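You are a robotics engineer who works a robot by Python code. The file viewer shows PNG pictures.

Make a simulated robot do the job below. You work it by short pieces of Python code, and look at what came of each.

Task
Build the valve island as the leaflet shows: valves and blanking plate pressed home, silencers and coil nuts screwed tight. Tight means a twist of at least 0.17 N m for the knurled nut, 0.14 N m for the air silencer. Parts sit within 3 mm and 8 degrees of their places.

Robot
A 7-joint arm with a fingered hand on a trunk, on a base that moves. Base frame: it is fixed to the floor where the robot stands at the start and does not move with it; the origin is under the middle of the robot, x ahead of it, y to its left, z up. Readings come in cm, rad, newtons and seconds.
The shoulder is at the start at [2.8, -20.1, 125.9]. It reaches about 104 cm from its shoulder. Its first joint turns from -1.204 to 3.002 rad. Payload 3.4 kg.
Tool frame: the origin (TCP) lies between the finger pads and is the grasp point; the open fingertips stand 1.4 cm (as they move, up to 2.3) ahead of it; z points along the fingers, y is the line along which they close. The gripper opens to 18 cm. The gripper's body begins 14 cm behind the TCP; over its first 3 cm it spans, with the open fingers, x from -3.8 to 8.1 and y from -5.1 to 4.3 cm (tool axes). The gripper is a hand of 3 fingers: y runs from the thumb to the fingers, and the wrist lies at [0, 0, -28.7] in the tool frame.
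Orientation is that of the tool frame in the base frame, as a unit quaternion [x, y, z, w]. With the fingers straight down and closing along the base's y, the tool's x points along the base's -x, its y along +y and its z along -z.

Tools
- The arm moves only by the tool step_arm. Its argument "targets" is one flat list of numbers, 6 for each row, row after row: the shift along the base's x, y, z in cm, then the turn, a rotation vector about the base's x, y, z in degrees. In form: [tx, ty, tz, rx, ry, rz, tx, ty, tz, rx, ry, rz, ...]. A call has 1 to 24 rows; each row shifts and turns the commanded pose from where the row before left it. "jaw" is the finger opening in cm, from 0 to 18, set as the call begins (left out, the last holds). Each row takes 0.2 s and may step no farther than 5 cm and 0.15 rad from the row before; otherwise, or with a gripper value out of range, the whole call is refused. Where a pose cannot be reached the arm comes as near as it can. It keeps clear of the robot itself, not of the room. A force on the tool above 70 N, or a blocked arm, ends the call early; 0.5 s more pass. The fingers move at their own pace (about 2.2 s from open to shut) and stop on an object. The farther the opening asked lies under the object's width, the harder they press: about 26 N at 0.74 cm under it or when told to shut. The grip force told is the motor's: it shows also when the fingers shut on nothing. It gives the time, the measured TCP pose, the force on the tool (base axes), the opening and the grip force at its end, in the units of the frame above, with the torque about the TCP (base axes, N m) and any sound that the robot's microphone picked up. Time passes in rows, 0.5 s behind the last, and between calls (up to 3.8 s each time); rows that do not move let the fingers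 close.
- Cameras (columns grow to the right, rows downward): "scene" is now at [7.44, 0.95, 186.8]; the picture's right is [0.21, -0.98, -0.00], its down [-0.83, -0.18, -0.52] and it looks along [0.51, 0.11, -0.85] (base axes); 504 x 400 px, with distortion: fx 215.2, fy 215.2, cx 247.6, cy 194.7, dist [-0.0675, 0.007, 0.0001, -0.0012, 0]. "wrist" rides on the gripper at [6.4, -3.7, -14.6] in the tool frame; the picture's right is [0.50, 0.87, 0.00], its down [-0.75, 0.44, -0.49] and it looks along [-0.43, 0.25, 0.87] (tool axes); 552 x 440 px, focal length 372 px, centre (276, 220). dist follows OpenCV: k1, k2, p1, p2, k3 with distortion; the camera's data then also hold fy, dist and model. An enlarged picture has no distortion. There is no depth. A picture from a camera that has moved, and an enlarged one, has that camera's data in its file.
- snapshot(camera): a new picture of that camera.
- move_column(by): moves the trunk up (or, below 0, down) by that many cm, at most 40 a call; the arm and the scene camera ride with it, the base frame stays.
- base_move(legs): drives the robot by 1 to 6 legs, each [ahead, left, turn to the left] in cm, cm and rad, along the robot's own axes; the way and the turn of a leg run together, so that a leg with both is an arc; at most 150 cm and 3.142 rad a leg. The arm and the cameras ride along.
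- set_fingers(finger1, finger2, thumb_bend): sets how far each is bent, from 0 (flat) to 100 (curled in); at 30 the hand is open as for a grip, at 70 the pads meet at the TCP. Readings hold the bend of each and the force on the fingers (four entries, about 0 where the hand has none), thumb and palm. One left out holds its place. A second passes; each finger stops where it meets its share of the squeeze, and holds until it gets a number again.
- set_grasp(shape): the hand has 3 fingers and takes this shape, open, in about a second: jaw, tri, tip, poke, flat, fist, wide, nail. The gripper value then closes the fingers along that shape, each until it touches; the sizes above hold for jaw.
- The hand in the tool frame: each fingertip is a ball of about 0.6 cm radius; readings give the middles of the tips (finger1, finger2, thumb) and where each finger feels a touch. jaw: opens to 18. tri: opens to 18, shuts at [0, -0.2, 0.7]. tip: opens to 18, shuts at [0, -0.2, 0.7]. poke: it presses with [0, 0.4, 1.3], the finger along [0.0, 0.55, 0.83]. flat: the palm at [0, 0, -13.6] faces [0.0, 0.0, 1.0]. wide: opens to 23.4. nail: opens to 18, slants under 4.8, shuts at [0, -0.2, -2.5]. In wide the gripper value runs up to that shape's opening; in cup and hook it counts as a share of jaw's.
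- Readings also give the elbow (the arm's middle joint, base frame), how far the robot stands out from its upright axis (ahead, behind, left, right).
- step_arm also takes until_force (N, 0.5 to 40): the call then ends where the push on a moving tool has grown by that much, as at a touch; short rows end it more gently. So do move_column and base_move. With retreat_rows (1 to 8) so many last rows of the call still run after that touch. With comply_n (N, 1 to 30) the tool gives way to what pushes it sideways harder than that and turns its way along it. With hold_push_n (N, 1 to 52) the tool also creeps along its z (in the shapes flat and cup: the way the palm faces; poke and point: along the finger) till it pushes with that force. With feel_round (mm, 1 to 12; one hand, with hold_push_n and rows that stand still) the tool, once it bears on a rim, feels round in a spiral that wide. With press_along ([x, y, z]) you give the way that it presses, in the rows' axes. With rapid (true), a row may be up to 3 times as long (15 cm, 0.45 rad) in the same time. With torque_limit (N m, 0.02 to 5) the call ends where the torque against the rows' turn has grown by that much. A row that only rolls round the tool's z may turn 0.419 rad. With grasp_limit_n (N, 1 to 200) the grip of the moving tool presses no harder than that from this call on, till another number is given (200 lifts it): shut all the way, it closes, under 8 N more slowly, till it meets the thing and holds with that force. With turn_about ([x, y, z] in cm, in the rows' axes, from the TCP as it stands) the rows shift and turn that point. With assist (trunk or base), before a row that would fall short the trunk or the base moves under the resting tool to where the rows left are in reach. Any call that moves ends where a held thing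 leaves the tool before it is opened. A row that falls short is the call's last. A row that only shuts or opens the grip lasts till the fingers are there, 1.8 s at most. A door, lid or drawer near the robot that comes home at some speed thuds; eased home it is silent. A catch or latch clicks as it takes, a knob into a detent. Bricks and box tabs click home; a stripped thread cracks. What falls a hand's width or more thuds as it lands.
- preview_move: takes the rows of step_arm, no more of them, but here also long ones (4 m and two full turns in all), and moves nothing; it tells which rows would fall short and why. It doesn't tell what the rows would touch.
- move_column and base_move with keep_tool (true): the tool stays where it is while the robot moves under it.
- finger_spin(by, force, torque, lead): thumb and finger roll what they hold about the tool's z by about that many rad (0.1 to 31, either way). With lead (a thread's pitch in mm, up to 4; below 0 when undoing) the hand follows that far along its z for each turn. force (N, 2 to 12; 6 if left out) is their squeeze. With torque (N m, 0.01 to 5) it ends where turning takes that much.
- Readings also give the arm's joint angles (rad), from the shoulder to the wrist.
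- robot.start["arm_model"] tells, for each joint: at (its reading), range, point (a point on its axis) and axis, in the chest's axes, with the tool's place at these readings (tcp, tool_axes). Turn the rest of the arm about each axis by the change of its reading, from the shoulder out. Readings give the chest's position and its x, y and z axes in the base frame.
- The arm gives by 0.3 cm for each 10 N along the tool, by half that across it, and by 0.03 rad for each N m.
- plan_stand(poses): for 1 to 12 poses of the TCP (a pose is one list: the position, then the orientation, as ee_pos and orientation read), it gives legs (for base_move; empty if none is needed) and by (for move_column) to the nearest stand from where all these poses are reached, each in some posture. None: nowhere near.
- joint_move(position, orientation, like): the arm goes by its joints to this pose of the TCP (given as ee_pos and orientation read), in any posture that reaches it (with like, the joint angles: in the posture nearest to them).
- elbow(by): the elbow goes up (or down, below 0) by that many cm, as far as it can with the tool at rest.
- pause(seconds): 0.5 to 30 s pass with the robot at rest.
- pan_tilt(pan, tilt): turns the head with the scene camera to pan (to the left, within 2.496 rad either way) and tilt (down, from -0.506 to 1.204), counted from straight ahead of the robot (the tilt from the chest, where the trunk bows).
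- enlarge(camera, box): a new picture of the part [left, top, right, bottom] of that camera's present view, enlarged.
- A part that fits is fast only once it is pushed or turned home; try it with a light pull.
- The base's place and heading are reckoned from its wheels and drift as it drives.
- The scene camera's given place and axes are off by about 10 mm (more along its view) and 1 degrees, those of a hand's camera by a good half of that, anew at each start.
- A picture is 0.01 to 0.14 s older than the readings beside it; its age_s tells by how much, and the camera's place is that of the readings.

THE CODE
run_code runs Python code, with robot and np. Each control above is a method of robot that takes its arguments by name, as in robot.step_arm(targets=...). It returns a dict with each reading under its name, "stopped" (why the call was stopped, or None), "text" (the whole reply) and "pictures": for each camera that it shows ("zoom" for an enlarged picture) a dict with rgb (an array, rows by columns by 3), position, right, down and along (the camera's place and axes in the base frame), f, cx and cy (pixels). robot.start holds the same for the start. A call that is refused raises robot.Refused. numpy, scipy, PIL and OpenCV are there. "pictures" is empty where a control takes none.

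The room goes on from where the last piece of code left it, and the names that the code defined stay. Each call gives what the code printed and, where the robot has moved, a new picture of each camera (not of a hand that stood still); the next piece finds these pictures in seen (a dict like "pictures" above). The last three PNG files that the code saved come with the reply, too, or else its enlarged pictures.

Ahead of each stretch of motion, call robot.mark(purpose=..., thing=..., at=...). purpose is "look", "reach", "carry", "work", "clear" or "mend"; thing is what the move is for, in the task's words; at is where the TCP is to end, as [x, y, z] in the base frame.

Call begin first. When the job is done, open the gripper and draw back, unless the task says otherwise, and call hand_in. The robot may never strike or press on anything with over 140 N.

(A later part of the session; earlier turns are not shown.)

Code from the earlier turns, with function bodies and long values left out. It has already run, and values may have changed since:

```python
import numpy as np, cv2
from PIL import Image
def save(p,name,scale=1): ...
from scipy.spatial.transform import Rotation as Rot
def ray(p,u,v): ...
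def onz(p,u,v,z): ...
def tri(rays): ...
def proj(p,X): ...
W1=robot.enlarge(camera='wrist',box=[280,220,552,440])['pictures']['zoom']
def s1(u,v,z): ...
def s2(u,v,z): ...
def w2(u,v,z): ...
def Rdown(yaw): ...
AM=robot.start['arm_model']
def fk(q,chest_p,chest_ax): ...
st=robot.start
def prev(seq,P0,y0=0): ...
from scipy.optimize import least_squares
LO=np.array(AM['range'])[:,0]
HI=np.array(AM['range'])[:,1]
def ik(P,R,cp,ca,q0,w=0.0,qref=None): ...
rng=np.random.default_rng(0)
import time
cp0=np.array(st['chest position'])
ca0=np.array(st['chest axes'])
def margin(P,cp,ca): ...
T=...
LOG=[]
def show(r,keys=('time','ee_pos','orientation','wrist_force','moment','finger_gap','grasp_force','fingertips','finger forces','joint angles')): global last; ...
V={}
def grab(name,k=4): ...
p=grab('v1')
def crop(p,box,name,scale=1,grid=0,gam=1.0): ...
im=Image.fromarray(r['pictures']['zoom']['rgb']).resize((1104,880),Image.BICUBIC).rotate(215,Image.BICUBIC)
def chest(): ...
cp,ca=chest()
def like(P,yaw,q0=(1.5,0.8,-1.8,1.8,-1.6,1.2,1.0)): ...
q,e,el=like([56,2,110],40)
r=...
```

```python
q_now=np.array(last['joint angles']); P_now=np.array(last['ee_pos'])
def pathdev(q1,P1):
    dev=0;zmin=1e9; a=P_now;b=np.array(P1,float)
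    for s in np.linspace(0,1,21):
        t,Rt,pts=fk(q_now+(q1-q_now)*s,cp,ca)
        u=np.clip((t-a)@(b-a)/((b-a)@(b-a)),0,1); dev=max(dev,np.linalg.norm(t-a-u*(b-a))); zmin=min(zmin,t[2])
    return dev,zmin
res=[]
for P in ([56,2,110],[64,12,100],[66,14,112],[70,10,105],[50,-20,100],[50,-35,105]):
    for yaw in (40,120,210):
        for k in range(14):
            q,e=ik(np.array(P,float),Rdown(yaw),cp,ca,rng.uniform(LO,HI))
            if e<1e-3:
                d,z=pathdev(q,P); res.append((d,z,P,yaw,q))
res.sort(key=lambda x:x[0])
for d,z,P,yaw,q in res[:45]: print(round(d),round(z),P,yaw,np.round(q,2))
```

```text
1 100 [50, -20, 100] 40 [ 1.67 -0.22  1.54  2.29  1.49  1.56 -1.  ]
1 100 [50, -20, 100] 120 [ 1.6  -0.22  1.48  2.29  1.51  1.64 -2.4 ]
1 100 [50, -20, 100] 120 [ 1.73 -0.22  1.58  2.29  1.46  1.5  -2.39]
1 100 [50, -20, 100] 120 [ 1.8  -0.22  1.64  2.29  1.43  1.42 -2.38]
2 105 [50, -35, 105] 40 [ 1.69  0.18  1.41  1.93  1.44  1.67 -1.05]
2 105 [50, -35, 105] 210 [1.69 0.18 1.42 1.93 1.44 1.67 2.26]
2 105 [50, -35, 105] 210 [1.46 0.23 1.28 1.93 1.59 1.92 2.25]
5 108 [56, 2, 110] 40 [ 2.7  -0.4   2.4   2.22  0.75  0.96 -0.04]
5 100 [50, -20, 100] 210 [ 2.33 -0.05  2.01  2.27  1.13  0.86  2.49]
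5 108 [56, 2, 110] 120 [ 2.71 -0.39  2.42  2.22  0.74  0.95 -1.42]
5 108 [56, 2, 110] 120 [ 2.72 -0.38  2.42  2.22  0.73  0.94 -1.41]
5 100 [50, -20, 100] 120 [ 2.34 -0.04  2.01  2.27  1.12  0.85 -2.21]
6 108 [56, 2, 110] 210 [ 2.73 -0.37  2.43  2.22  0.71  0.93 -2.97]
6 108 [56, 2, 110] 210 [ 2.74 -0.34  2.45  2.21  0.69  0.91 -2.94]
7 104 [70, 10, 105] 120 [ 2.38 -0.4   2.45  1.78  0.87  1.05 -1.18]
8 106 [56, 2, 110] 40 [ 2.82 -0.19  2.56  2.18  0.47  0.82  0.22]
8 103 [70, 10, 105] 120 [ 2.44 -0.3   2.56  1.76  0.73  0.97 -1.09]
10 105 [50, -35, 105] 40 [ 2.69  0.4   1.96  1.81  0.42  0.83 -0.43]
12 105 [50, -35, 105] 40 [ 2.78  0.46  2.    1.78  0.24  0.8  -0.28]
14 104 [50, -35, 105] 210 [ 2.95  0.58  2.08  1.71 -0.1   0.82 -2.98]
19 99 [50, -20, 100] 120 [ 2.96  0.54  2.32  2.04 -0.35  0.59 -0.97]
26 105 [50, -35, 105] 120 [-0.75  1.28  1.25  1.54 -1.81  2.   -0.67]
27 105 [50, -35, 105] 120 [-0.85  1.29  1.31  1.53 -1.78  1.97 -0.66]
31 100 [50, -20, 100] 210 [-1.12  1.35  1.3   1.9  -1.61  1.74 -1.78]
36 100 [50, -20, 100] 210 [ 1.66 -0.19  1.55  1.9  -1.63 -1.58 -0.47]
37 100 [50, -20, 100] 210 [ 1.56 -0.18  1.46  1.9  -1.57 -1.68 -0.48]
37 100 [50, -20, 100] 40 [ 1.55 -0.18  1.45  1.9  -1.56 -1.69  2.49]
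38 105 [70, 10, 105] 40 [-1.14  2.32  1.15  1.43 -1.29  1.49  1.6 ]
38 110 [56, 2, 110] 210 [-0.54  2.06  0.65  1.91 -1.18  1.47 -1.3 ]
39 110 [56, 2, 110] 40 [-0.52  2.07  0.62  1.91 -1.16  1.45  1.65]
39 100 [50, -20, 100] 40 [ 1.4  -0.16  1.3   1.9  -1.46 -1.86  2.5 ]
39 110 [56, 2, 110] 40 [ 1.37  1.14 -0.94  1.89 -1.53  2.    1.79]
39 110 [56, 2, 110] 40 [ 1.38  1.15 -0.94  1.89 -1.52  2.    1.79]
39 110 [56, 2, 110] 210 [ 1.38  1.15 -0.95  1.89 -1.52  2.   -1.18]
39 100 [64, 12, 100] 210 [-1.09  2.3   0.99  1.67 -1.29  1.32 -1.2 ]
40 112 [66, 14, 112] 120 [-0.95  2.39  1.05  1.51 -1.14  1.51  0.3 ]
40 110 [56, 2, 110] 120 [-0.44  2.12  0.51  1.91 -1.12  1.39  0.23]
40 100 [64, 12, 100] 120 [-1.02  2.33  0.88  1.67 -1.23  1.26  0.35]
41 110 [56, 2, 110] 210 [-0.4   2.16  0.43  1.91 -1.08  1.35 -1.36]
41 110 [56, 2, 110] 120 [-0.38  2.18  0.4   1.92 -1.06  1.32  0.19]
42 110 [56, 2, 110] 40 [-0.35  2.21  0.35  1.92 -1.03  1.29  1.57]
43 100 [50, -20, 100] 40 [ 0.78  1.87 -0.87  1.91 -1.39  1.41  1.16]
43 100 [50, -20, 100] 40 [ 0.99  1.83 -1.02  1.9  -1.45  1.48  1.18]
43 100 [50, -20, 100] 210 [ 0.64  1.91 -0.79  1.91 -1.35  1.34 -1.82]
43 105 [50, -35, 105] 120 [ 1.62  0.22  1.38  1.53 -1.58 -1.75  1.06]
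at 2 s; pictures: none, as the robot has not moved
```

```python
done=False
t0=time.time()
for P in ([66,14,104],[66,14,115],[70,14,122],[72,10,128],[62,10,128]):
    for yaw in (34,124,214):
        q,e,el=like(P,yaw)
        if e>1e-3: print('no ik',P,yaw,e); continue
        robot.mark(purpose='reach',thing='blanking plate',at=P)
        try:
            r=robot.joint_move(position=P,orientation=list(Rdown(yaw).as_quat()),like=[float(x) for x in q]); show(r); done=True; print(P,yaw); break
        except robot.Refused as ex: print('refused',P,yaw,np.round(q,2),ex,round(time.time()-t0,1))
    if done: break
```

```text
refused [66, 14, 104] 34 [ 1.84  0.83 -1.74  1.56 -1.41  1.58  1.89] it found no way there; nothing moved 1.8
refused [66, 14, 104] 124 [ 1.8   0.83 -1.68  1.56 -1.44  1.6   0.32] it found no way there; nothing moved 3.4
refused [66, 14, 104] 214 [ 1.77  0.83 -1.64  1.56 -1.46  1.63 -1.25] it found no way there; nothing moved 5.3
refused [66, 14, 115] 34 [ 1.99  0.79 -1.71  1.47 -1.31  1.74  1.85] it found no way there; nothing moved 7.1
refused [66, 14, 115] 124 [ 1.93  0.79 -1.61  1.46 -1.35  1.79  0.29] it found no way there; nothing moved 9.4
refused [66, 14, 115] 214 [ 1.89  0.79 -1.55  1.46 -1.39  1.82 -1.27] it found no way there; nothing moved 11.4
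refused [70, 14, 122] 34 [ 2.06  0.67 -1.7   1.2  -1.29  1.85  1.71] it found no way there; nothing moved 12.9
refused [70, 14, 122] 124 [ 2.01  0.67 -1.61  1.19 -1.35  1.89  0.15] it found no way there; nothing moved 14.5
refused [70, 14, 122] 214 [ 1.98  0.67 -1.54  1.19 -1.38  1.92 -1.41] it found no way there; nothing moved 16.5
refused [72, 10, 128] 34 [ 2.13  0.64 -1.69  0.99 -1.32  1.97  1.55] it found no way there; nothing moved 17.9
refused [72, 10, 128] 124 [ 2.1   0.64 -1.62  0.99 -1.37  2.   -0.02] it found no way there; nothing moved 19.3
refused [72, 10, 128] 214 [ 2.09  0.64 -1.59  0.99 -1.38  2.01 -1.59] it found no way there; nothing moved 20.7
refused [62, 10, 128] 34 [ 2.2   0.81 -1.67  1.41 -1.21  1.97  1.82] it found no way there; nothing moved 22.2
refused [62, 10, 128] 124 [ 2.14  0.81 -1.58  1.41 -1.25  2.01  0.26] it found no way there; nothing moved 24.0
refused [62, 10, 128] 214 [ 2.14  0.81 -1.58  1.41 -1.25  2.01 -1.31] it found no way there; nothing moved 25.4
at 2 s; pictures: scene, wrist
```

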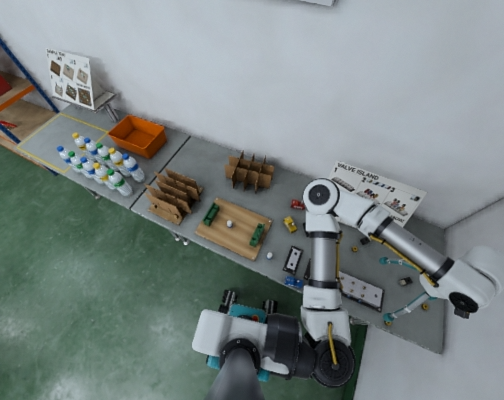

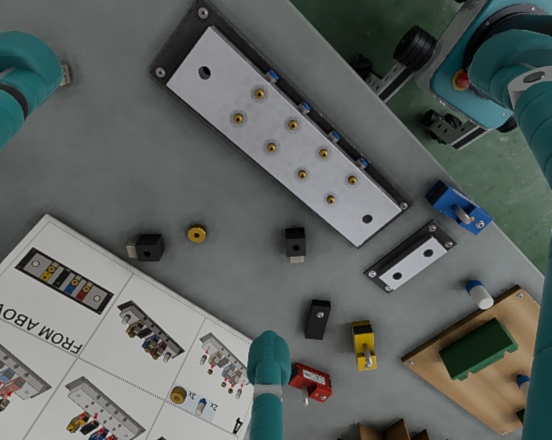

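```python
def margin2(P,cp,ca):
    q0=np.array([1.8,0.4,1.7,1.9,1.3,1.3])
    def f(q):
        t,Rt,pts=fk(np.r_[q,0],cp,ca)
        m=np.minimum(q-LO[:6],HI[:6]-q)
        return np.r_[(t-P),(Rt[:,2]-[0,0,-1])*30,0.05*np.exp(-m*3),0.001*(pts[3][2]-cp[2])]
    s=least_squares(f,q0[:6],bounds=(LO[:6],HI[:6]),max_nfev=40)
    q=s.x; e=np.linalg.norm(s.fun[:6])
    m=np.minimum(q-LO[:6],HI[:6]-q); m[3]=min(HI[3]-q[3],q[3]-0.5)
    return (m.min() if e<0.1 else -e),q
T['nut2']=[37.7,-30.6,84]; T['blank']=[66,14,95]
for sx,sy,h in [(6,3,0.8),(6,3,1.1),(6,3,1.4),(8,-3,1.3),(4,5,1.57),(8,0,1.57)]:
    Rz=Rot.from_euler('z',h).as_matrix()
    b=np.array([sx,sy,0])-Rz@np.array([2.8,-20.1,0])
    cp_=Rz@cp0+b; ca_=(Rz@ca0.T).T
    print(np.round(b,0),h,{k:float(round(margin2(np.array(v,float),cp_,ca_)[0],2)) for k,v in T.items()})
# two-part swing: look for a middle posture
qg,e,el=like([64,12,104],34)
def dev2(qa,qb):
    a=fk(qa,cp,ca)[0]; b=fk(qb,cp,ca)[0]; dev=0;zmin=1e9;ez=1e9;xmax=0;L=0;pt=a
    for s in np.linspace(0,1,11):
        t,Rt,pts=fk(qa+(qb-qa)*s,cp,ca)
        u=np.clip((t-a)@(b-a)/((b-a)@(b-a)),0,1); dev=max(dev,np.linalg.norm(t-a-u*(b-a))); zmin=min(zmin,t[2]); ez=min(ez,pts[3][2]); xmax=max(xmax,t[0]); L+=np.linalg.norm(t-pt); pt=t
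    return dev,zmin,ez,xmax,L
def cost(x):
    qm=np.r_[x,0.6]
    A=dev2(q_now,qm);B=dev2(qm,qg)
    return A[4]+B[4]+5*max(0,A[0]-14)+5*max(0,B[0]-14)+5*max(0,103-min(A[1],B[1]))+5*max(0,100-min(A[2],B[2]))+5*max(0,max(A[3],B[3])-78)+5*(np.linalg.norm(qm-q_now)+np.linalg.norm(qm-qg))
from scipy.optimize import minimize
for k in range(4):
    x0=((q_now+qg)/2)[:6]+rng.normal(0,0.4,6)*(k>0)
    s=minimize(cost,np.clip(x0,LO[:6]+.1,HI[:6]-.1),bounds=list(zip(LO[:6]+.1,HI[:6]-.1)),method='L-BFGS-B',options=dict(maxiter=25))
    qm=np.r_[s.x,0.6]; t,Rt,pts=fk(qm,cp,ca)
    print(round(s.fun),np.round(qm,2),t,Rt[:,2],np.round(dev2(q_now,qm)),np.round(dev2(qm,qg)))
```

```text
[-10.  15.   0.] 0.8 {'red': -0.26, 'blue': 0.05, 'bluehi': 0.01, 'st1': 0.16, 'nut': 0.65, 'sil2': 0.07, 'coil2': 0.64, 'nut2': 0.4, 'blank': 0.39}
[-13.  10.   0.] 1.1 {'red': -0.28, 'blue': 0.05, 'bluehi': 0.0, 'st1': 0.16, 'nut': 0.71, 'sil2': 0.28, 'coil2': 0.62, 'nut2': 0.4, 'blank': 0.64}
[-14.   4.   0.] 1.4 {'red': -0.28, 'blue': 0.05, 'bluehi': 0.0, 'st1': 0.16, 'nut': 0.71, 'sil2': 0.54, 'coil2': 0.65, 'nut2': 0.4, 'blank': 0.64}
[-12.  -0.   0.] 1.3 {'red': -0.24, 'blue': 0.07, 'bluehi': 0.0, 'st1': 0.1, 'nut': 0.82, 'sil2': 0.46, 'coil2': 0.66, 'nut2': 0.23, 'blank': 0.64}
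[-16.   2.   0.] 1.57 {'red': -1.31, 'blue': 0.09, 'bluehi': 0.02, 'st1': 0.23, 'nut': 0.52, 'sil2': 0.69, 'coil2': 0.47, 'nut2': 0.5, 'blank': 0.64}
[-12.  -3.   0.] 1.57 {'red': 0.11, 'blue': 0.03, 'bluehi': 0.0, 'st1': 0.09, 'nut': 0.72, 'sil2': 0.64, 'coil2': 0.8, 'nut2': 0.29, 'blank': 0.64}
134 [ 1.11  0.83 -0.37  2.41 -0.27  1.91  0.6 ] [ 18.278   4.044 126.003] [-0.734  0.067 -0.676] [ 14. 117. 116.  40.  48.] [ 14. 104. 116.  64.  61.]
134 [ 1.07  0.83 -0.36  2.41 -0.27  1.91  0.6 ] [ 18.303   4.097 125.84 ] [-0.755  0.069 -0.653] [ 14. 117. 115.  40.  48.] [ 14. 104. 115.  64.  61.]
135 [ 1.27  0.84 -0.48  2.41 -0.24  1.91  0.6 ] [ 17.949   3.576 126.866] [-0.687 -0.005 -0.726] [ 14. 117. 120.  40.  48.] [ 14. 104. 120.  64.  62.]
134 [ 1.15  0.83 -0.42  2.41 -0.26  1.91  0.6 ] [ 18.184   3.917 126.22 ] [-0.737  0.027 -0.675] [ 14. 117. 117.  40.  48.] [ 14. 104. 117.  64.  61.]
at 2 s; pictures: none, as the robot has not moved
```

```python
AX=[np.array(a)/np.linalg.norm(a) for a in AM['axis']]; PT=[np.array(p_) for p_ in AM['point']]; AT=np.array(AM['at'])
def fkv(Qs,cp,ca):
    n=len(Qs); Rm=np.tile(np.eye(3),(n,1,1)); t=np.zeros((n,3)); pts=[]
    for i in range(7):
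        pts.append(Rm@PT[i]+t)
        Ri=Rot.from_rotvec(np.outer(Qs[:,i]-AT[i],AX[i])).as_matrix()
        t=np.einsum('nij,nj->ni',Rm,PT[i]-Ri@PT[i])+t; Rm=Rm@Ri
    C=np.array(ca).T
    return (Rm@np.array(AM['tcp'])+t)@C.T+cp, C@Rm@np.array(AM['tool_axes']).T,[p_@C.T+cp for p_ in pts]
ss=np.linspace(0,1,13)[:,None]
def dev3(qa,qb):
    t,Rt,pts=fkv(qa+(qb-qa)*ss,cp,ca); a=t[0];b=t[-1]
    u=np.clip((t-a)@(b-a)/((b-a)@(b-a)),0,1); dev=np.linalg.norm(t-a-u[:,None]*(b-a),axis=1).max()
    L=np.linalg.norm(np.diff(t,axis=0),axis=1).sum()
    selfd=min(np.linalg.norm(t[:,:2]-cp[:2],axis=1).min(),np.linalg.norm(t-pts[1],axis=1).min())
    return dev,t[:,2].min(),pts[3][:,2].min(),t[:,0].max(),L,selfd,min(a[2],b[2])-t[:,2].min(),t[:,1].min()
def cost(x):
    qm=np.r_[x,0.6]
    A=dev3(q_now,qm);B=dev3(qm,qg)
    return A[4]+B[4]+5*max(0,A[0]-15)+5*max(0,B[0]-15)+5*max(0,103-min(A[1],B[1]))+5*max(0,99-min(A[2],B[2]))+5*max(0,max(A[3],B[3])-80)+8*max(0,34-min(A[5],B[5]))+5*max(0,max(A[6],B[6])-3)+5*max(0,-38-min(A[7],B[7]))+8*(np.linalg.norm(qm-q_now)+np.linalg.norm(qm-qg))
out=[]
for k in range(14):
    x0=((q_now+qg)/2)[:6]+rng.normal(0,0.6,6)*(k>0)
    s=minimize(cost,np.clip(x0,LO[:6]+.1,HI[:6]-.1),bounds=list(zip(LO[:6]+.1,HI[:6]-.1)),method='SLSQP',options=dict(maxiter=80))
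    out.append((s.fun,s.x))
out.sort(key=lambda a:a[0])
for f_,x in out[:9]:
    qm=np.r_[x,0.6]; t,Rt,pts=fk(qm,cp,ca)
    print(round(f_),np.round(qm,2),np.round(t),np.round(Rt[:,2],2),np.round(pts[3]),np.round(dev3(q_now,qm)),np.round(dev3(qm,qg)))
```

```text
178 [-0.09  0.93  0.33  0.93  0.42  1.91  0.6 ] [ 51. -37. 122.] [0.13 0.48 0.87] [ 21. -27. 104.] [ 15. 117.  99.  51.  44.  35.   0. -37.] [ 15. 104. 103.  64.  80.  46.   0. -37.]
178 [-0.09  0.93  0.35  0.93  0.4   1.91  0.6 ] [ 51. -37. 122.] [0.13 0.49 0.86] [ 21. -27. 104.] [ 15. 117.  99.  51.  44.  35.   0. -37.] [ 15. 104. 103.  64.  80.  47.   0. -37.]
179 [-0.11  0.95  0.31  0.93  0.45  1.91  0.6 ] [ 51. -38. 121.] [0.15 0.47 0.87] [ 21. -27. 104.] [ 15. 117.  99.  51.  44.  35.   0. -38.] [ 15. 104. 104.  64.  80.  46.   0. -38.]
185 [0.03 1.03 0.14 0.87 0.58 1.91 0.6 ] [ 54. -39. 125.] [0.1  0.45 0.89] [ 24. -28. 107.] [ 15. 117. 102.  54.  46.  35.   0. -39.] [ 15. 104. 107.  64.  79.  47.   0. -39.]
195 [-0.    0.89  0.12  1.25 -0.03  1.91  0.6 ] [ 53. -14. 118.] [-0.14  0.78  0.61] [ 23. -25. 102.] [ 21. 117.  99.  53.  62.  34.   0. -27.] [ 15. 104. 102.  64.  54.  42.   0. -14.]
204 [ 1.15  1.27 -0.15  1.55  0.26  1.91  0.6 ] [ 29. -13. 155.] [-0.75  0.66 -0.01] [ 34. -29. 124.] [ 19. 117. 122.  40.  63.  34.   0. -28.] [ 15. 104. 124.  64.  76.  34.   0. -13.]
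204 [ 1.15  1.25 -0.17  1.55  0.26  1.91  0.6 ] [ 30. -12. 155.] [-0.76  0.65  0.  ] [ 34. -29. 123.] [ 19. 117. 122.  40.  63.  34.   0. -28.] [ 15. 104. 123.  64.  76.  34.   0. -12.]
204 [ 1.18  1.28 -0.16  1.55  0.26  1.91  0.6 ] [ 29. -13. 156.] [-0.75  0.67 -0.02] [ 34. -29. 124.] [ 19. 117. 123.  40.  63.  34.   0. -28.] [ 15. 104. 124.  64.  77.  34.   0. -13.]
204 [ 1.16  1.27 -0.16  1.55  0.26  1.91  0.6 ] [ 29. -13. 156.] [-0.75  0.66 -0.02] [ 34. -29. 124.] [ 19. 117. 123.  40.  63.  34.   0. -28.] [ 15. 104. 124.  64.  76.  34.   0. -13.]
at 2 s; pictures: none, as the robot has not moved
```

```python
def dev4(qa,qb):
    t,Rt,pts=fkv(qa+(qb-qa)*ss,cp,ca)
    return dev3(qa,qb)+(pts[5][:,1].min(),pts[5][:,2].min())
def cost(x):
    qm=x[:7]
    A=dev4(q_now,qm);B=dev4(qm,qg)
    return A[4]+B[4]+10*max(0,A[0]-17)+10*max(0,B[0]-17)+5*max(0,103-min(A[1],B[1]))+5*max(0,102-min(A[2],B[2]))+5*max(0,max(A[3],B[3])-80)+8*max(0,32-min(A[5],B[5]))+5*max(0,max(A[6],B[6])-3)+5*max(0,-41-min(A[8],B[8]))+5*max(0,108-min(A[9],B[9]))+8*(np.linalg.norm(qm-q_now)+np.linalg.norm(qm-qg))
out=[]
for k in range(20):
    x0=((q_now+qg)/2)+rng.normal(0,0.5,7)*(k>0)
    s=minimize(cost,np.clip(x0,LO+.1,HI-.1),bounds=list(zip(LO+.08,HI-.08)),method='SLSQP',options=dict(maxiter=100))
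    out.append((s.fun,s.x))
out.sort(key=lambda a:a[0])
for f_,qm in out[:14]:
    t,Rt,pts=fk(qm,cp,ca)
    print(round(f_),np.round(qm,2),np.round(t),np.round(Rt[:,2],2),np.round(pts[3]),np.round(dev4(q_now,qm)),np.round(dev4(qm,qg)))
```

```text
183 [ 1.39  1.22 -0.17  1.62  0.23  1.93  0.56] [ 22. -12. 155.] [-0.75  0.62 -0.22] [ 35. -28. 126.] [ 17. 117. 126.  40.  60.  33.   0. -27. -30. 145.] [ 17. 104. 126.  64.  81.  32.   0. -12. -30. 133.]
183 [ 1.39  1.22 -0.17  1.62  0.23  1.93  0.55] [ 23. -12. 155.] [-0.76  0.61 -0.22] [ 35. -28. 126.] [ 17. 117. 126.  40.  60.  33.   0. -27. -30. 145.] [ 17. 104. 126.  64.  81.  32.   0. -12. -30. 133.]
183 [ 1.38  1.22 -0.17  1.62  0.23  1.93  0.55] [ 22. -12. 155.] [-0.76  0.61 -0.22] [ 35. -28. 126.] [ 17. 117. 126.  40.  60.  33.   0. -27. -30. 145.] [ 17. 104. 126.  64.  81.  32.   0. -12. -30. 133.]
183 [ 1.38  1.22 -0.16  1.62  0.23  1.93  0.56] [ 22. -12. 155.] [-0.75  0.62 -0.22] [ 35. -28. 126.] [ 17. 117. 126.  40.  60.  33.   0. -27. -30. 145.] [ 17. 104. 126.  64.  81.  32.   0. -12. -30. 133.]
183 [ 1.38  1.22 -0.17  1.62  0.24  1.93  0.55] [ 23. -12. 155.] [-0.76  0.61 -0.22] [ 35. -28. 126.] [ 17. 117. 126.  40.  60.  33.   0. -27. -30. 145.] [ 17. 104. 126.  64.  81.  32.   0. -12. -30. 133.]
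183 [ 1.38  1.22 -0.17  1.62  0.24  1.93  0.55] [ 23. -12. 155.] [-0.76  0.61 -0.21] [ 35. -28. 126.] [ 17. 117. 126.  40.  60.  33.   0. -27. -30. 145.] [ 17. 104. 126.  64.  81.  32.   0. -12. -30. 133.]
183 [ 1.38  1.22 -0.17  1.62  0.24  1.93  0.56] [ 23. -12. 155.] [-0.77  0.61 -0.21] [ 35. -28. 126.] [ 17. 117. 126.  40.  60.  33.   0. -27. -30. 145.] [ 17. 104. 126.  64.  81.  32.   0. -12. -30. 133.]
183 [ 1.38  1.23 -0.16  1.62  0.22  1.93  0.55] [ 22. -12. 155.] [-0.75  0.62 -0.23] [ 35. -28. 126.] [ 17. 117. 126.  40.  60.  33.   0. -27. -30. 145.] [ 17. 104. 126.  64.  81.  32.   0. -12. -30. 133.]
183 [ 1.38  1.22 -0.17  1.62  0.24  1.93  0.55] [ 23. -12. 155.] [-0.76  0.61 -0.21] [ 35. -28. 126.] [ 17. 117. 126.  40.  60.  33.   0. -27. -30. 145.] [ 17. 104. 126.  64.  81.  32.   0. -12. -30. 133.]
183 [ 1.39  1.23 -0.16  1.62  0.22  1.93  0.56] [ 22. -12. 155.] [-0.74  0.63 -0.23] [ 35. -28. 126.] [ 17. 117. 126.  40.  60.  33.   0. -27. -30. 145.] [ 17. 104. 126.  64.  81.  32.   0. -12. -30. 133.]
183 [ 1.34  1.23 -0.15  1.62  0.25  1.93  0.56] [ 23. -13. 155.] [-0.77  0.61 -0.2 ] [ 35. -29. 126.] [ 17. 117. 125.  40.  60.  33.   0. -28. -30. 145.] [ 17. 104. 126.  64.  81.  32.   0. -13. -30. 133.]
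183 [ 1.36  1.23 -0.14  1.62  0.23  1.93  0.54] [ 22. -12. 155.] [-0.75  0.62 -0.21] [ 35. -29. 126.] [ 17. 117. 126.  40.  60.  33.   0. -28. -30. 145.] [ 17. 104. 126.  64.  81.  32.   0. -12. -30. 133.]
183 [ 1.37  1.23 -0.14  1.62  0.21  1.93  0.44] [ 22. -12. 155.] [-0.74  0.64 -0.23] [ 35. -29. 126.] [ 17. 117. 126.  40.  60.  32.   0. -27. -30. 145.] [ 17. 104. 126.  64.  81.  32.   0. -12. -30. 133.]
183 [ 1.36  1.22 -0.21  1.62  0.29  1.93  0.55] [ 23. -13. 155.] [-0.81  0.56 -0.17] [ 36. -28. 126.] [ 17. 117. 126.  40.  60.  34.   0. -28. -29. 145.] [ 17. 104. 126.  64.  81.  32.   0. -13. -29. 133.]
at 2 s; pictures: none, as the robot has not moved
```

```python
qm=out[0][1]; t,Rt,pts=fk(qm,cp,ca)
robot.mark(purpose='reach',thing='blanking plate',at=[64,12,104])
try:
    r=robot.joint_move(position=[float(x) for x in t],orientation=[float(x) for x in Rot.from_matrix(Rt).as_quat()],like=[float(x) for x in qm]); show(r)
    if r['stopped'] is None:
        r=robot.joint_move(position=[64,12,104],orientation=list(Rdown(34).as_quat()),like=[float(x) for x in qg]); show(r)
except robot.Refused as ex: print('refused',ex)
```

```text
time: 6.7
ee_pos: [22.51, -12.05, 155.05]
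orientation: [0.782, -0.01, -0.489, -0.385]
wrist_force: [-0.4, -0.5, 0.6]
moment: [-0.02, 0.02, -0.02]
finger_gap: 17.96
grasp_force: 0.1
shape: jaw
bend: [30.0, 30.0, 30.0]
finger forces: [0.1, 0.0, 0.1, 0.1, 0.0, 0.1]
fingertips: [[8.28, 4.79, 0.68], [-8.32, 4.69, 0.66], [0.01, -9.61, 0.67]]
joint angles: [1.864, 0.33, 0.574, 1.503, -0.422, 1.955, 1.611]
elbow: [50.69, -3.53, 137.85]
trunk travel left (down, up): [-36.5, 17.7]
robot x, y, heading: [8.22, 23.43, 0.194]
stands out: [44.2, 27.0, 26.7, 64.9]
chest position: [9.36, 22.99, 125.78]
chest axes: [[0.9812, 0.1904, -0.0313], [-0.1904, 0.9817, 0.0049], [0.0317, 0.0011, 0.9995]]
head pan, tilt: [0.211, 1.021]
time: 11.8
ee_pos: [63.94, 12.04, 103.88]
orientation: [-0.294, 0.956, 0.003, -0.002]
wrist_force: [0.9, 0.2, -0.2]
moment: [0.01, 0.0, 0.03]
finger_gap: 17.96
grasp_force: 0.1
shape: jaw
bend: [30.0, 30.0, 30.0]
finger forces: [0.1, 0.1, 0.0, 0.1, 0.0, 0.0]
fingertips: [[8.28, 4.79, 0.68], [-8.32, 4.69, 0.66], [0.01, -9.61, 0.67]]
joint angles: [1.845, 0.892, -1.74, 1.656, -1.415, 1.581, 1.918]
elbow: [45.23, -18.15, 132.47]
trunk travel left (down, up): [-36.5, 17.7]
robot x, y, heading: [8.22, 23.43, 0.194]
stands out: [62.0, 26.9, 26.7, 56.4]
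chest position: [9.44, 23.07, 126.1]
chest axes: [[0.9812, 0.1904, -0.0302], [-0.1904, 0.9817, 0.0046], [0.0306, 0.0012, 0.9995]]
head pan, tilt: [0.211, 1.021]
at 12 s; pictures: scene, wrist
```

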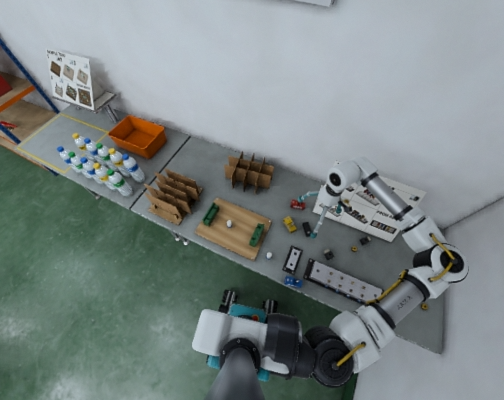

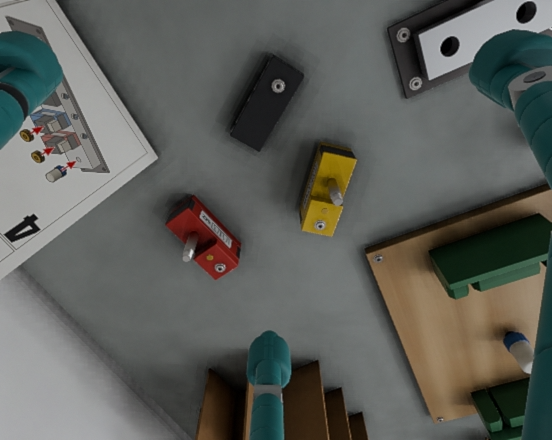

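```python
p=grab('v2')
crop(p,[600,150,1550,1150],'a.png',1.2,gam=0.7)
crop(p,[1400,0,2208,1200],'b.png',1)
crop(V['v1'],[1100,1150,1600,1660],'c.png',2.2,gam=0.7)
```

```text
at 12 s; pictures: a.png, b.png, c.png
```

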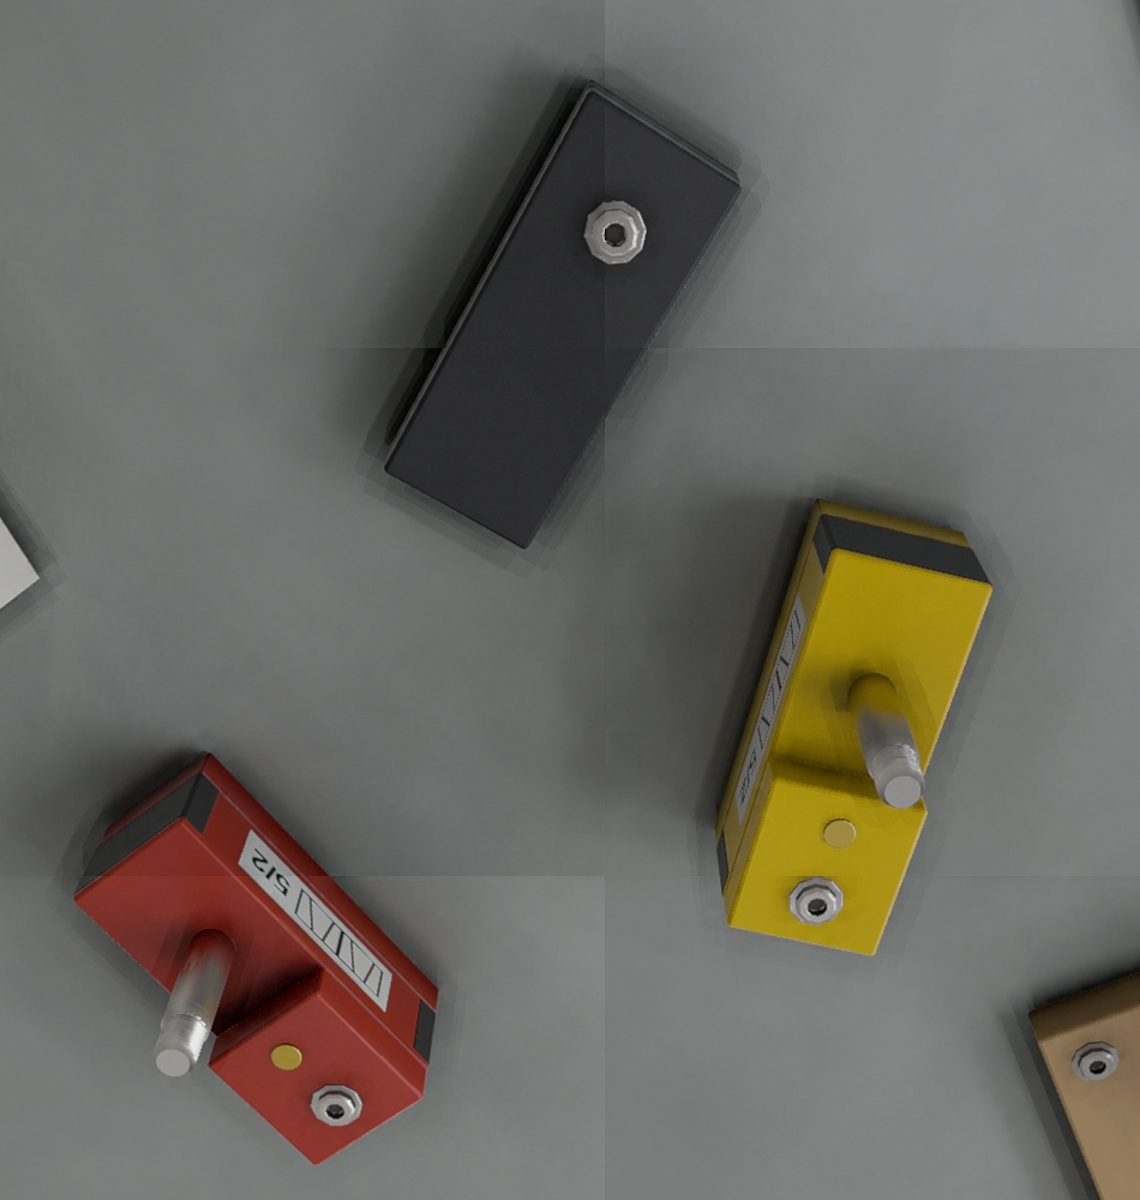

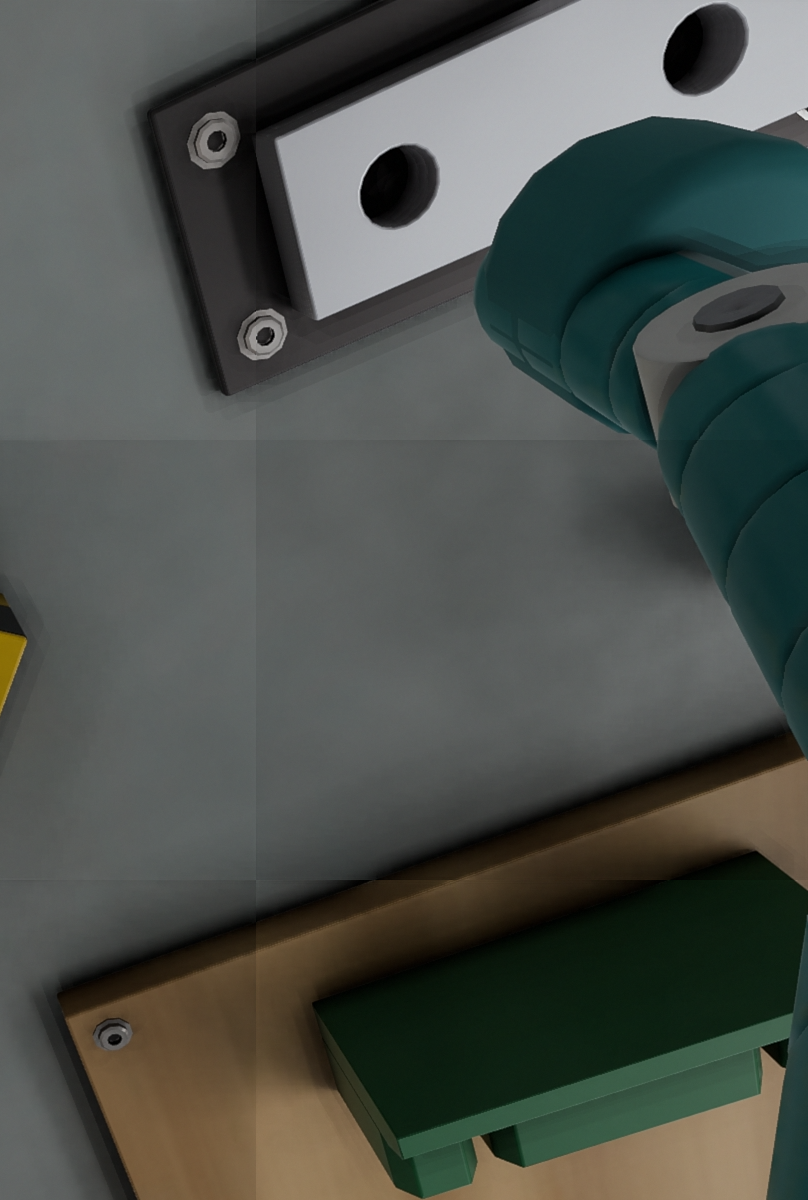

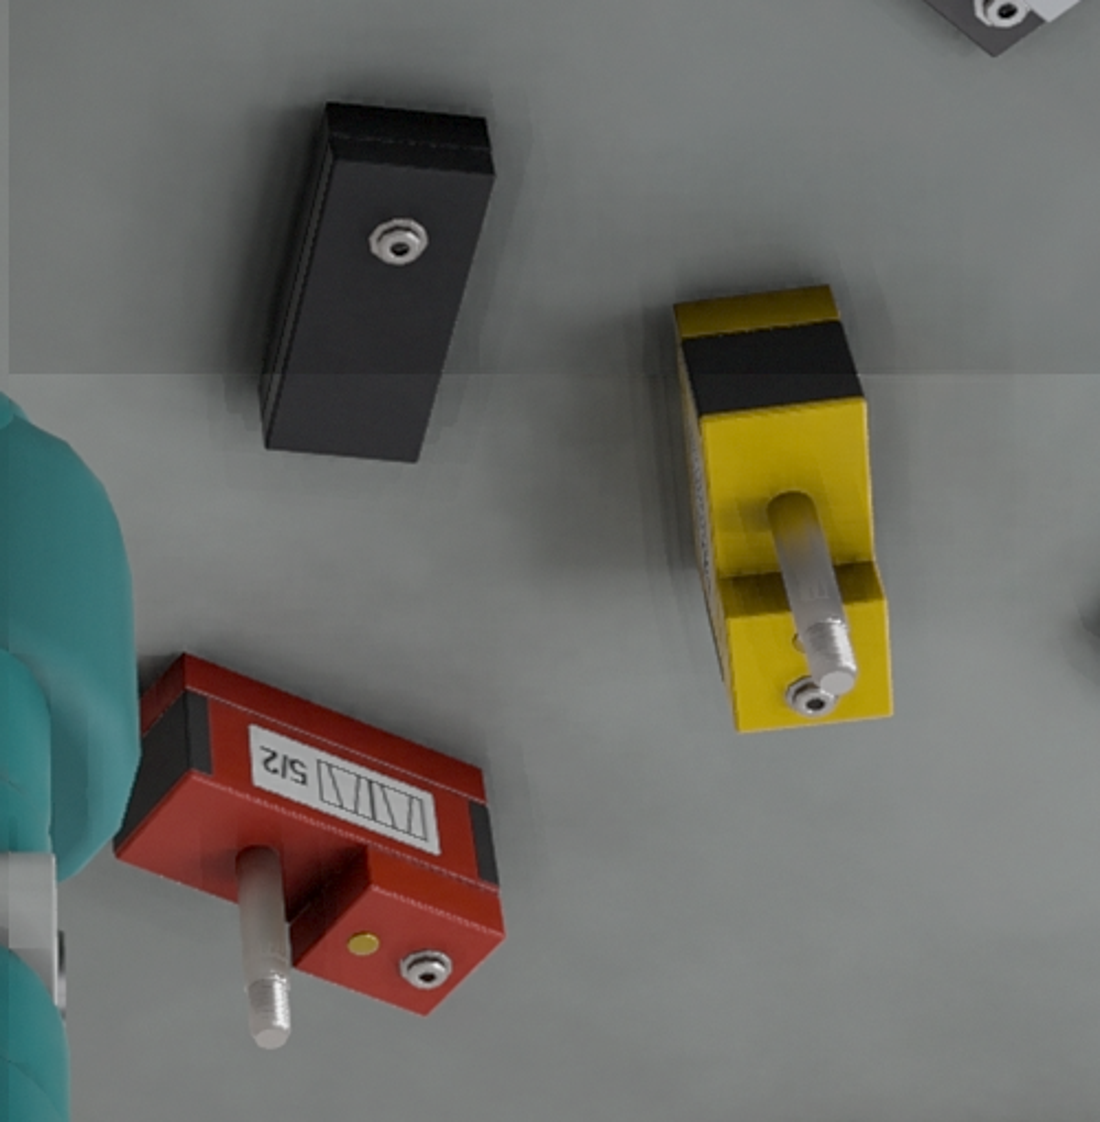

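```python
OBS={}
def add(view,off,sc,d):
    o=OBS.setdefault(view,{})
    for k,(u,v) in d.items(): o[k]=(off[0]+u/sc,off[1]+v/sc)
add('v1',(500,0),1,dict(s4f=(538,379),s4b=(452,478),s3f=(673,504),s3b=(586,596),s2f=(797,620),s2b=(710,705),s1f=(912,726),s1b=(825,805),holeR=(317,291),holeL=(969,876),cRF=(338,108),cRB=(166,341),cLF=(1105,843),cLB=(931,987),scRF=(311,52),scRB=(139,290),scLF=(1116,825),nutA=(286,941),coilA=(684,991),coilB=(88,1014)))
add('v1',(1000,700),1,dict(h1=(713,313),h2=(589,404),hs1=(490,398),hs2=(557,455),bs=(643,754),b_stem=(871,186),b_screw=(922,199),b_btn=(888,177)))
add('v1',(1100,1150),2.2,dict(k_b1=(331,165),k_b2=(494,175),k_f1=(265,448),k_f2=(417,462),k_screw=(400,248),y_f1=(703,417),y_f2=(865,399),y_b1=(737,731),y_b2=(892,715),y_stem=(837,682),y_screw=(815,704),r_f1=(116,853),r_f2=(190,773),r_b1=(426,1015),r_b2=(503,935),r_m2=(372,886),r_stem=(269,1038),r_btn=(363,943),r_screw=(428,975),r_0f2=(186,654),r_0b2=(482,770),y_0f1=(674,304),y_0f2=(830,286)))
add('v2',(600,150),1.2,dict(k_b1=(591,90),k_b2=(740,187),k_f1=(385,468),k_f2=(527,548),k_screw=(615,234),y_f1=(833,549),y_f2=(991,586),y_b1=(728,925),y_b2=(874,954),y_stem=(902,789),y_screw=(817,906),r_f1=(75,897),r_f2=(183,819),r_b1=(315,1164),r_b2=(424,1096),r_m2=(320,992),r_stem=(174,1063),r_btn=(287,1056),r_screw=(336,1111),r_0f2=(209,752),r_0b2=(437,990),y_0f1=(818,498),y_0f2=(964,533)))
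add('v2',(1400,0),1,dict(h2=(399,185),h1=(705,49),hs1=(217,140),hs2=(265,336),bs=(114,1039)))
V['v0']=dict(W1); V['v0']['P']=np.array(st['ee_pos']); V['v0']['Q']=np.array(st['orientation'])
add('v0',(0,0),2.2,dict(holeL=(854,609),holeR=(286,328),cLF=(974,572),cLB=(826,687),cRF=(300,223),cRB=(166,375),scLF=(968,525),scRF=(252,147),scRB=(118,306),nutA=(247,701),coilA=(604,710),coilB=(96,788),k_screw=(699,872),s1f=(797,528),s4f=(471,365),s1b=(725,589),s4b=(402,433),h1=(1079,652),h2=(971,729),hs1=(874,723)))
CAM=np.zeros(6); DV={}; PTS={}
def camframe(p):
    A=np.array([p['right'],p['down'],p['along']]).T
    U,_,Vt=np.linalg.svd(A); return U@Vt
def cam(name,c=None,dv=None):
    p=V[name] if isinstance(name,str) else name
    if c is None: c=CAM
    if dv is None: dv=DV.get(name,np.zeros(6)) if isinstance(name,str) else np.zeros(6)
    A=camframe(p); o=np.array(p['position'])+A@c[3:]; A=A@Rot.from_rotvec(c[:3]).as_matrix()
    Rv=Rot.from_rotvec(dv[:3]).as_matrix(); P=p['P']
    o=P+Rv@(o-P)+dv[3:]; A=Rv@A
    return dict(position=o,right=A[:,0],down=A[:,1],along=A[:,2],f=p['f'],cx=p['cx'],cy=p['cy'])
def projv(c,X):
    q=np.atleast_2d(X)-c['position']; z=q@c['along']
    return np.c_[c['cx']+c['f']*(q@c['right'])/z,c['cy']+c['f']*(q@c['down'])/z]
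TOOLOBS=[]  # (view, point in tool frame, uv, sigma_cm)
SAMEZ=[['s1f','s2f','s3f','s4f','s1b','s2b','s3b','s4b'],['holeL','holeR','cRF','cRB','cLF','cLB'],['k_b1','k_b2','k_f1','k_f2'],['y_f1','y_f2','r_f1','r_f2'],['y_b1','y_b2','r_b1','r_b2','r_m2'],['y_stem','r_stem','b_stem'],['r_0f2','r_0b2','y_0f1','y_0f2'],['h1','h2'],['coilA','coilB'],['y_screw','r_screw','b_screw']]
CT=np.array([6.4,-3.7,-14.6]); 
def toolcam(p,c):
    Rt=Rot.from_quat(p['Q']).as_matrix(); cc=cam(p,c,np.zeros(6))
    return dict(cc,position=Rt.T@(cc['position']-p['P']),right=Rt.T@cc['right'],down=Rt.T@cc['down'],along=Rt.T@cc['along'])
def BA(verbose=True):
    global CAM
    views=list(OBS); cnt={}
    for v in views:
        for k in OBS[v]: cnt[k]=cnt.get(k,0)+1
    ing={k:g for g in SAMEZ for k in g}
    names=[k for k in cnt if cnt[k]>1 or (k in ing and any(cnt.get(j,0)>1 for j in ing[k]))]
    ix={k:i for i,k in enumerate(names)}
    X0=[]
    for k in names:
        rs=[ray(cam(v),*OBS[v][k]) for v in views if k in OBS[v]]
        X0.append(tri(rs)[0] if len(rs)>1 else rs[0][0]+rs[0][1]*(86-rs[0][0][2])/rs[0][1][2])
    nv=len(views)
    ob=[(v,[k for k in OBS[v] if k in ix]) for v in views]
    ob=[(v,np.array([ix[k] for k in ks],int),np.array([OBS[v][k] for k in ks]).reshape(-1,2),ks) for v,ks in ob]
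    gs=[[ix[k] for k in g if k in ix] for g in SAMEZ]; gs=[g for g in gs if len(g)>1]
    def f(x,parts=False):
        c=x[:6]; dv=x[6:6+6*nv].reshape(nv,6); X=x[6+6*nv:].reshape(-1,3); R=[];pr=[]
        for i,(v,idx,uv,ks) in enumerate(ob):
            e=(projv(cam(v,c,dv[i]),X[idx])-uv); pr.append(e); R.append(e.ravel()/1.2)
            R.append(dv[i]/(np.array([.002,.002,.008,.5,.5,.05]) if v=='v0' else np.array([.0015]*3+[.04]*3)))
        for v,pt,uv,sg in TOOLOBS:
            R.append((projv(toolcam(V[v],c),pt)[0]-uv)/(sg*V[v]['f']/16))
        R.append(c/np.array([.008]*3+[.4]*3))
        for g in gs: R.append((X[g,2]-X[g,2].mean())/0.015)
        return pr if parts else np.concatenate(R)
    x0=np.r_[CAM,np.concatenate([DV.get(v,np.zeros(6)) for v in views]),np.ravel(X0)]
    s=least_squares(f,x0,loss='soft_l1',f_scale=2,x_scale='jac',max_nfev=30)
    x=s.x; CAM=x[:6]
    for i,v in enumerate(views): DV[v]=x[6+6*i:12+6*i]
    for k in names: PTS[k]=x[6+6*nv:].reshape(-1,3)[ix[k]]
    C=np.linalg.inv(s.jac.T@s.jac)
    if verbose:
        print('CAM deg',np.degrees(CAM[:3]),'cm',CAM[3:],'sd',np.degrees(np.sqrt(np.diag(C))[:3]),np.sqrt(np.diag(C))[3:6])
        for (v,idx,uv,ks),e in zip(ob,f(x,True)):
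            n=np.linalg.norm(e,axis=1); print(v,'rms',round(float(np.sqrt((n**2).mean())),2),'dv',np.round(DV[v][:3]*1000,1),np.round(DV[v][3:],2),[(k,round(float(a),1)) for k,a in zip(ks,n) if a>3])
BA()
for k,v in PTS.items(): print(k,v)
```

```text
CAM deg [0.005 0.017 0.218] cm [0.037 0.007 0.151] sd [0.142 0.199 0.269] [0.384 0.369 0.4  ]
v1 rms 2.19 dv [-0.3  1.  -1.2] [0.   0.02 0.01] [('b_stem', 3.8), ('y_stem', 10.8), ('y_screw', 6.2), ('r_stem', 4.6)]
v2 rms 0.67 dv [0.5 0.7 0. ] [-0.01  0.02 -0.03] []
v0 rms 4.1 dv [ 0.4 -1.4 -2.1] [-0.06 -0.36  0.01] [('s1f', 7.2), ('s4f', 10.6), ('s1b', 7.2), ('s4b', 9.8)]
s4f [ 42.51  -18.34   88.262]
s4b [ 46.212 -18.473  88.262]
s3f [ 42.665 -13.211  88.258]
s3b [ 46.386 -13.338  88.258]
s2f [42.846 -8.052 88.258]
s2b [46.558 -8.176 88.258]
s1f [42.998 -2.89  88.261]
s1b [46.71  -3.01  88.261]
holeR [ 44.428 -24.294  89.064]
holeL [45.278  1.918 89.065]
cRF [ 40.579 -26.378  89.064]
cRB [ 48.085 -26.631  89.064]
cLF [41.639  4.328 89.065]
cLB [49.027  4.125 89.065]
scRF [ 40.347 -27.947  86.123]
scRB [ 48.327 -28.24   86.067]
scLF [41.41   5.979 86.098]
nutA [ 63.198 -12.856  86.506]
coilA [54.883 -1.73  88.325]
coilB [ 68.925 -16.75   88.325]
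h1 [43.928 14.064 86.904]
h2 [49.555 13.859 86.898]
hs1 [52.175 11.789 85.636]
hs2 [52.338 15.809 85.7  ]
bs [60.91  31.357 86.139]
b_stem [37.058 10.439 91.028]
b_screw [36.28  14.263 88.577]
k_b1 [62.143  8.536 86.524]
k_b2 [60.537 10.988 86.519]
k_f1 [68.272 12.547 86.518]
k_f2 [66.657 15.025 86.518]
k_screw [62.738 10.71  86.756]
y_f1 [61.528 17.115 87.733]
y_f2 [59.236 19.026 87.735]
y_b1 [66.263 22.894 88.697]
y_b2 [63.973 24.779 88.699]
y_stem [62.05  20.374 91.03 ]
y_screw [64.582 23.345 88.582]
r_f1 [77.764 17.116 87.731]
r_f2 [74.91  16.584 87.732]
r_b1 [76.434 24.408 88.695]
r_b2 [73.542 23.859 88.695]
r_m2 [74.148 20.723 88.696]
r_stem [76.365 19.722 91.028]
r_btn [75.508 21.742 88.744]
r_screw [75.424 23.502 88.58 ]
r_0f2 [74.854 16.509 84.947]
r_0b2 [73.461 23.748 84.946]
y_0f1 [61.478 17.081 84.948]
y_0f2 [59.203 18.984 84.949]
at 12 s; pictures: none, as the robot has not moved
```

```python
CAM=np.zeros(6); DV={}
for k in OBS['v1']:
    for w in ('v2','v0'):
        if k in OBS[w]:
            X,e=tri([ray(cam('v1'),*OBS['v1'][k]),ray(cam(w),*OBS[w][k])]); print(k,w,X,round(e[0],2))
```

```text
s4f v0 [ 42.112 -18.567  90.034] 0.18
s4b v0 [ 45.682 -18.682  90.008] 0.17
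s1f v0 [42.59  -3.55  89.657] 0.17
s1b v0 [46.175 -3.685 89.722] 0.17
holeR v0 [ 44.292 -24.303  89.352] 0.19
holeL v0 [45.117  2.038 88.983] 0.2
cRF v0 [ 40.483 -26.404  89.398] 0.17
cRB v0 [ 47.949 -26.619  89.372] 0.18
cLF v0 [41.462  4.451 88.966] 0.19
cLB v0 [48.879  4.267 88.984] 0.19
scRF v0 [ 40.237 -27.952  86.621] 0.18
scRB v0 [ 48.129 -28.198  86.598] 0.2
scLF v0 [41.216  5.916 86.239] 0.15
nutA v0 [ 62.83  -12.864  86.938] 0.23
coilA v0 [54.633 -1.734 88.52 ] 0.22
coilB v0 [ 68.5   -16.706  88.757] 0.24
h1 v2 [43.888 13.936 86.903] 0.04
h1 v0 [43.693 13.962 87.085] 0.18
h2 v2 [49.505 13.784 86.828] 0.07
h2 v0 [49.236 13.775 87.077] 0.2
hs1 v2 [52.169 11.685 85.644] 0.06
hs1 v0 [51.869 11.685 85.882] 0.22
hs2 v2 [52.316 15.732 85.685] 0.06
bs v2 [60.892 31.463 86.024] 0.04
k_b1 v2 [62.16   8.435 86.717] 0.07
k_b2 v2 [60.547 10.933 86.523] 0.1
k_f1 v2 [68.313 12.541 86.497] 0.11
k_f2 v2 [66.702 15.038 86.452] 0.1
k_screw v2 [62.747 10.652 86.825] 0.11
k_screw v0 [62.249 10.644 87.089] 0.27
y_f1 v2 [61.519 17.103 87.734] 0.1
y_f2 v2 [59.217 18.979 87.786] 0.09
y_b1 v2 [66.272 22.918 88.699] 0.07
y_b2 v2 [63.949 24.74  88.786] 0.06
y_stem v2 [61.979 19.975 91.78 ] 0.08
y_screw v2 [64.493 23.051 89.092] 0.07
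r_f1 v2 [77.85  17.191 87.683] 0.13
r_f2 v2 [74.948 16.599 87.777] 0.1
r_b1 v2 [76.52  24.551 88.627] 0.11
r_b2 v2 [73.635 23.975 88.613] 0.06
r_m2 v2 [74.175 20.753 88.741] 0.09
r_stem v2 [76.064 19.436 91.634] 0.09
r_btn v2 [75.524 21.777 88.806] 0.11
r_screw v2 [75.277 23.352 88.923] 0.1
r_0f2 v2 [74.855 16.524 85.02 ] 0.16
r_0b2 v2 [73.561 23.909 84.788] 0.12
y_0f1 v2 [61.482 17.043 84.964] 0.08
y_0f2 v2 [59.193 18.929 84.994] 0.08
at 12 s; pictures: none, as the robot has not moved
```

```python
def BA(verbose=True):
    global CAM
    views=list(OBS); cnt={}
    for v in views:
        for k in OBS[v]: cnt[k]=cnt.get(k,0)+1
    ing={k:g for g in SAMEZ for k in g}
    names=[k for k in cnt if cnt[k]>1 or (k in ing and any(cnt.get(j,0)>1 for j in ing[k]))]
    ix={k:i for i,k in enumerate(names)}
    X0={}
    for k in names:
        if cnt[k]>1: X0[k]=tri([ray(cam(v),*OBS[v][k]) for v in views if k in OBS[v]])[0]
    for k in names:
        if cnt[k]==1:
            z=np.mean([X0[j][2] for j in ing[k] if cnt.get(j,0)>1]); v=[v for v in views if k in OBS[v]][0]
            X0[k]=onz(cam(v),*OBS[v][k],z)
    X0=[X0[k] for k in names]
    nv=len(views)
    ob=[(v,[k for k in OBS[v] if k in ix]) for v in views]
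    ob=[(v,np.array([ix[k] for k in ks],int),np.array([OBS[v][k] for k in ks]).reshape(-1,2),ks) for v,ks in ob]
    gs=[[ix[k] for k in g if k in ix] for g in SAMEZ]; gs=[g for g in gs if len(g)>1]
    def f(x,parts=False):
        c=x[:6]; dv=x[6:6+6*nv].reshape(nv,6); X=x[6+6*nv:].reshape(-1,3); R=[];pr=[]
        for i,(v,idx,uv,ks) in enumerate(ob):
            e=(projv(cam(v,c,dv[i]),X[idx])-uv) if len(idx) else np.zeros((0,2)); pr.append(e); R.append(e.ravel()/1.2)
            R.append(dv[i]/(np.array([.002,.002,.008,.5,.5,.05]) if v=='v0' else np.array([.0015]*3+[.04]*3)))
        for v,pt,uv,sg in TOOLOBS:
            R.append((projv(toolcam(V[v],c),pt)[0]-uv)/(sg*V[v]['f']/16))
        R.append(c/np.array([.008]*3+[.4]*3))
        for g in gs: R.append((X[g,2]-X[g,2].mean())/0.02)
        return pr if parts else np.concatenate(R)
    x0=np.r_[CAM,np.concatenate([DV.get(v,np.zeros(6)) for v in views]),np.ravel(X0)]
    s=least_squares(f,x0,x_scale='jac',max_nfev=12)
    x=s.x; CAM=x[:6]
    for i,v in enumerate(views): DV[v]=x[6+6*i:12+6*i]
    for k in names: PTS[k]=x[6+6*nv:].reshape(-1,3)[ix[k]]
    C=np.linalg.inv(s.jac.T@s.jac)
    if verbose:
        print('CAM deg',np.degrees(CAM[:3]),'cm',CAM[3:],'sd',np.degrees(np.sqrt(np.diag(C))[:3]),np.sqrt(np.diag(C))[3:6])
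        for (v,idx,uv,ks),e in zip(ob,f(x,True)):
            if len(idx)==0: continue
            n=np.linalg.norm(e,axis=1); print(v,'rms',round(float(np.sqrt((n**2).mean())),2),'dv',np.round(DV[v][:3]*1000,1),np.round(DV[v][3:],2),[(k,round(float(a),1)) for k,a in zip(ks,n) if a>3])
CAM=np.zeros(6); DV={}
BA()
for k,v in PTS.items(): print(k,v)
# fingertip check
tc=toolcam(V['v2'],CAM); print(projv(tc,V['v2']['tips']))
crop(V['v2'],[930,1280,1230,1600],'a.png',3)
```

```text
CAM deg [-0.325 -0.042  0.139] cm [-0.04   0.068  0.039] sd [0.129 0.187 0.254] [0.382 0.367 0.39 ]
v1 rms 0.56 dv [-0.2  0.1 -0.1] [ 0.    0.   -0.01] []
v2 rms 0.37 dv [0.2 0.2 0.2] [-0.    0.    0.01] []
v0 rms 0.42 dv [ 0.1 -0.5 -3.2] [-0.16 -0.42  0.01] []
s4f [ 42.598 -18.445  89.653]
s4b [ 46.201 -18.569  89.652]
s3f [ 42.743 -13.439  89.652]
s3b [ 46.364 -13.552  89.652]
s2f [42.913 -8.424 89.652]
s2b [46.526 -8.531 89.652]
s1f [43.048 -3.436 89.65 ]
s1b [46.665 -3.537 89.651]
holeR [ 44.795 -24.252  88.969]
holeL [45.628  2.172 88.969]
cRF [ 40.922 -26.354  88.969]
cRB [ 48.486 -26.601  88.969]
cLF [41.953  4.585 88.969]
cLB [49.416  4.423 88.969]
scRF [ 40.689 -27.913  86.151]
scRB [ 48.696 -28.197  86.124]
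scLF [41.698  6.085 86.233]
nutA [ 63.664 -12.715  86.575]
coilA [55.28  -1.536 88.361]
coilB [ 69.471 -16.616  88.361]
h1 [44.198 14.098 87.159]
h2 [49.803 13.904 87.156]
hs1 [52.434 11.834 85.951]
hs2 [52.592 15.836 86.04 ]
bs [61.098 31.262 86.652]
b_stem [37.169  9.7   92.249]
b_screw [36.502 13.542 89.636]
k_b1 [62.353  8.589 86.946]
k_b2 [60.753 11.024 86.937]
k_f1 [68.45  12.591 86.939]
k_f2 [66.841 15.056 86.939]
k_screw [62.943 10.751 87.168]
y_f1 [61.719 17.089 88.219]
y_f2 [59.442 18.981 88.221]
y_b1 [66.379 22.755 89.324]
y_b2 [64.11  24.616 89.327]
y_stem [62.156 19.902 92.25 ]
y_screw [64.642 22.936 89.637]
r_f1 [77.875 17.134 88.22 ]
r_f2 [75.032 16.597 88.222]
r_b1 [76.468 24.296 89.325]
r_b2 [73.596 23.739 89.324]
r_m2 [74.195 20.63  89.325]
r_stem [76.003 19.276 92.248]
r_btn [75.513 21.609 89.432]
r_screw [75.224 23.103 89.635]
r_0f2 [74.986 16.534 85.456]
r_0b2 [73.605 23.74  85.454]
y_0f1 [61.683 17.064 85.453]
y_0f2 [59.422 18.95  85.454]
[[1946.952  309.783]
 [1095.415 1354.5  ]
 [ 243.617  311.914]]
at 12 s; pictures: a.png
```

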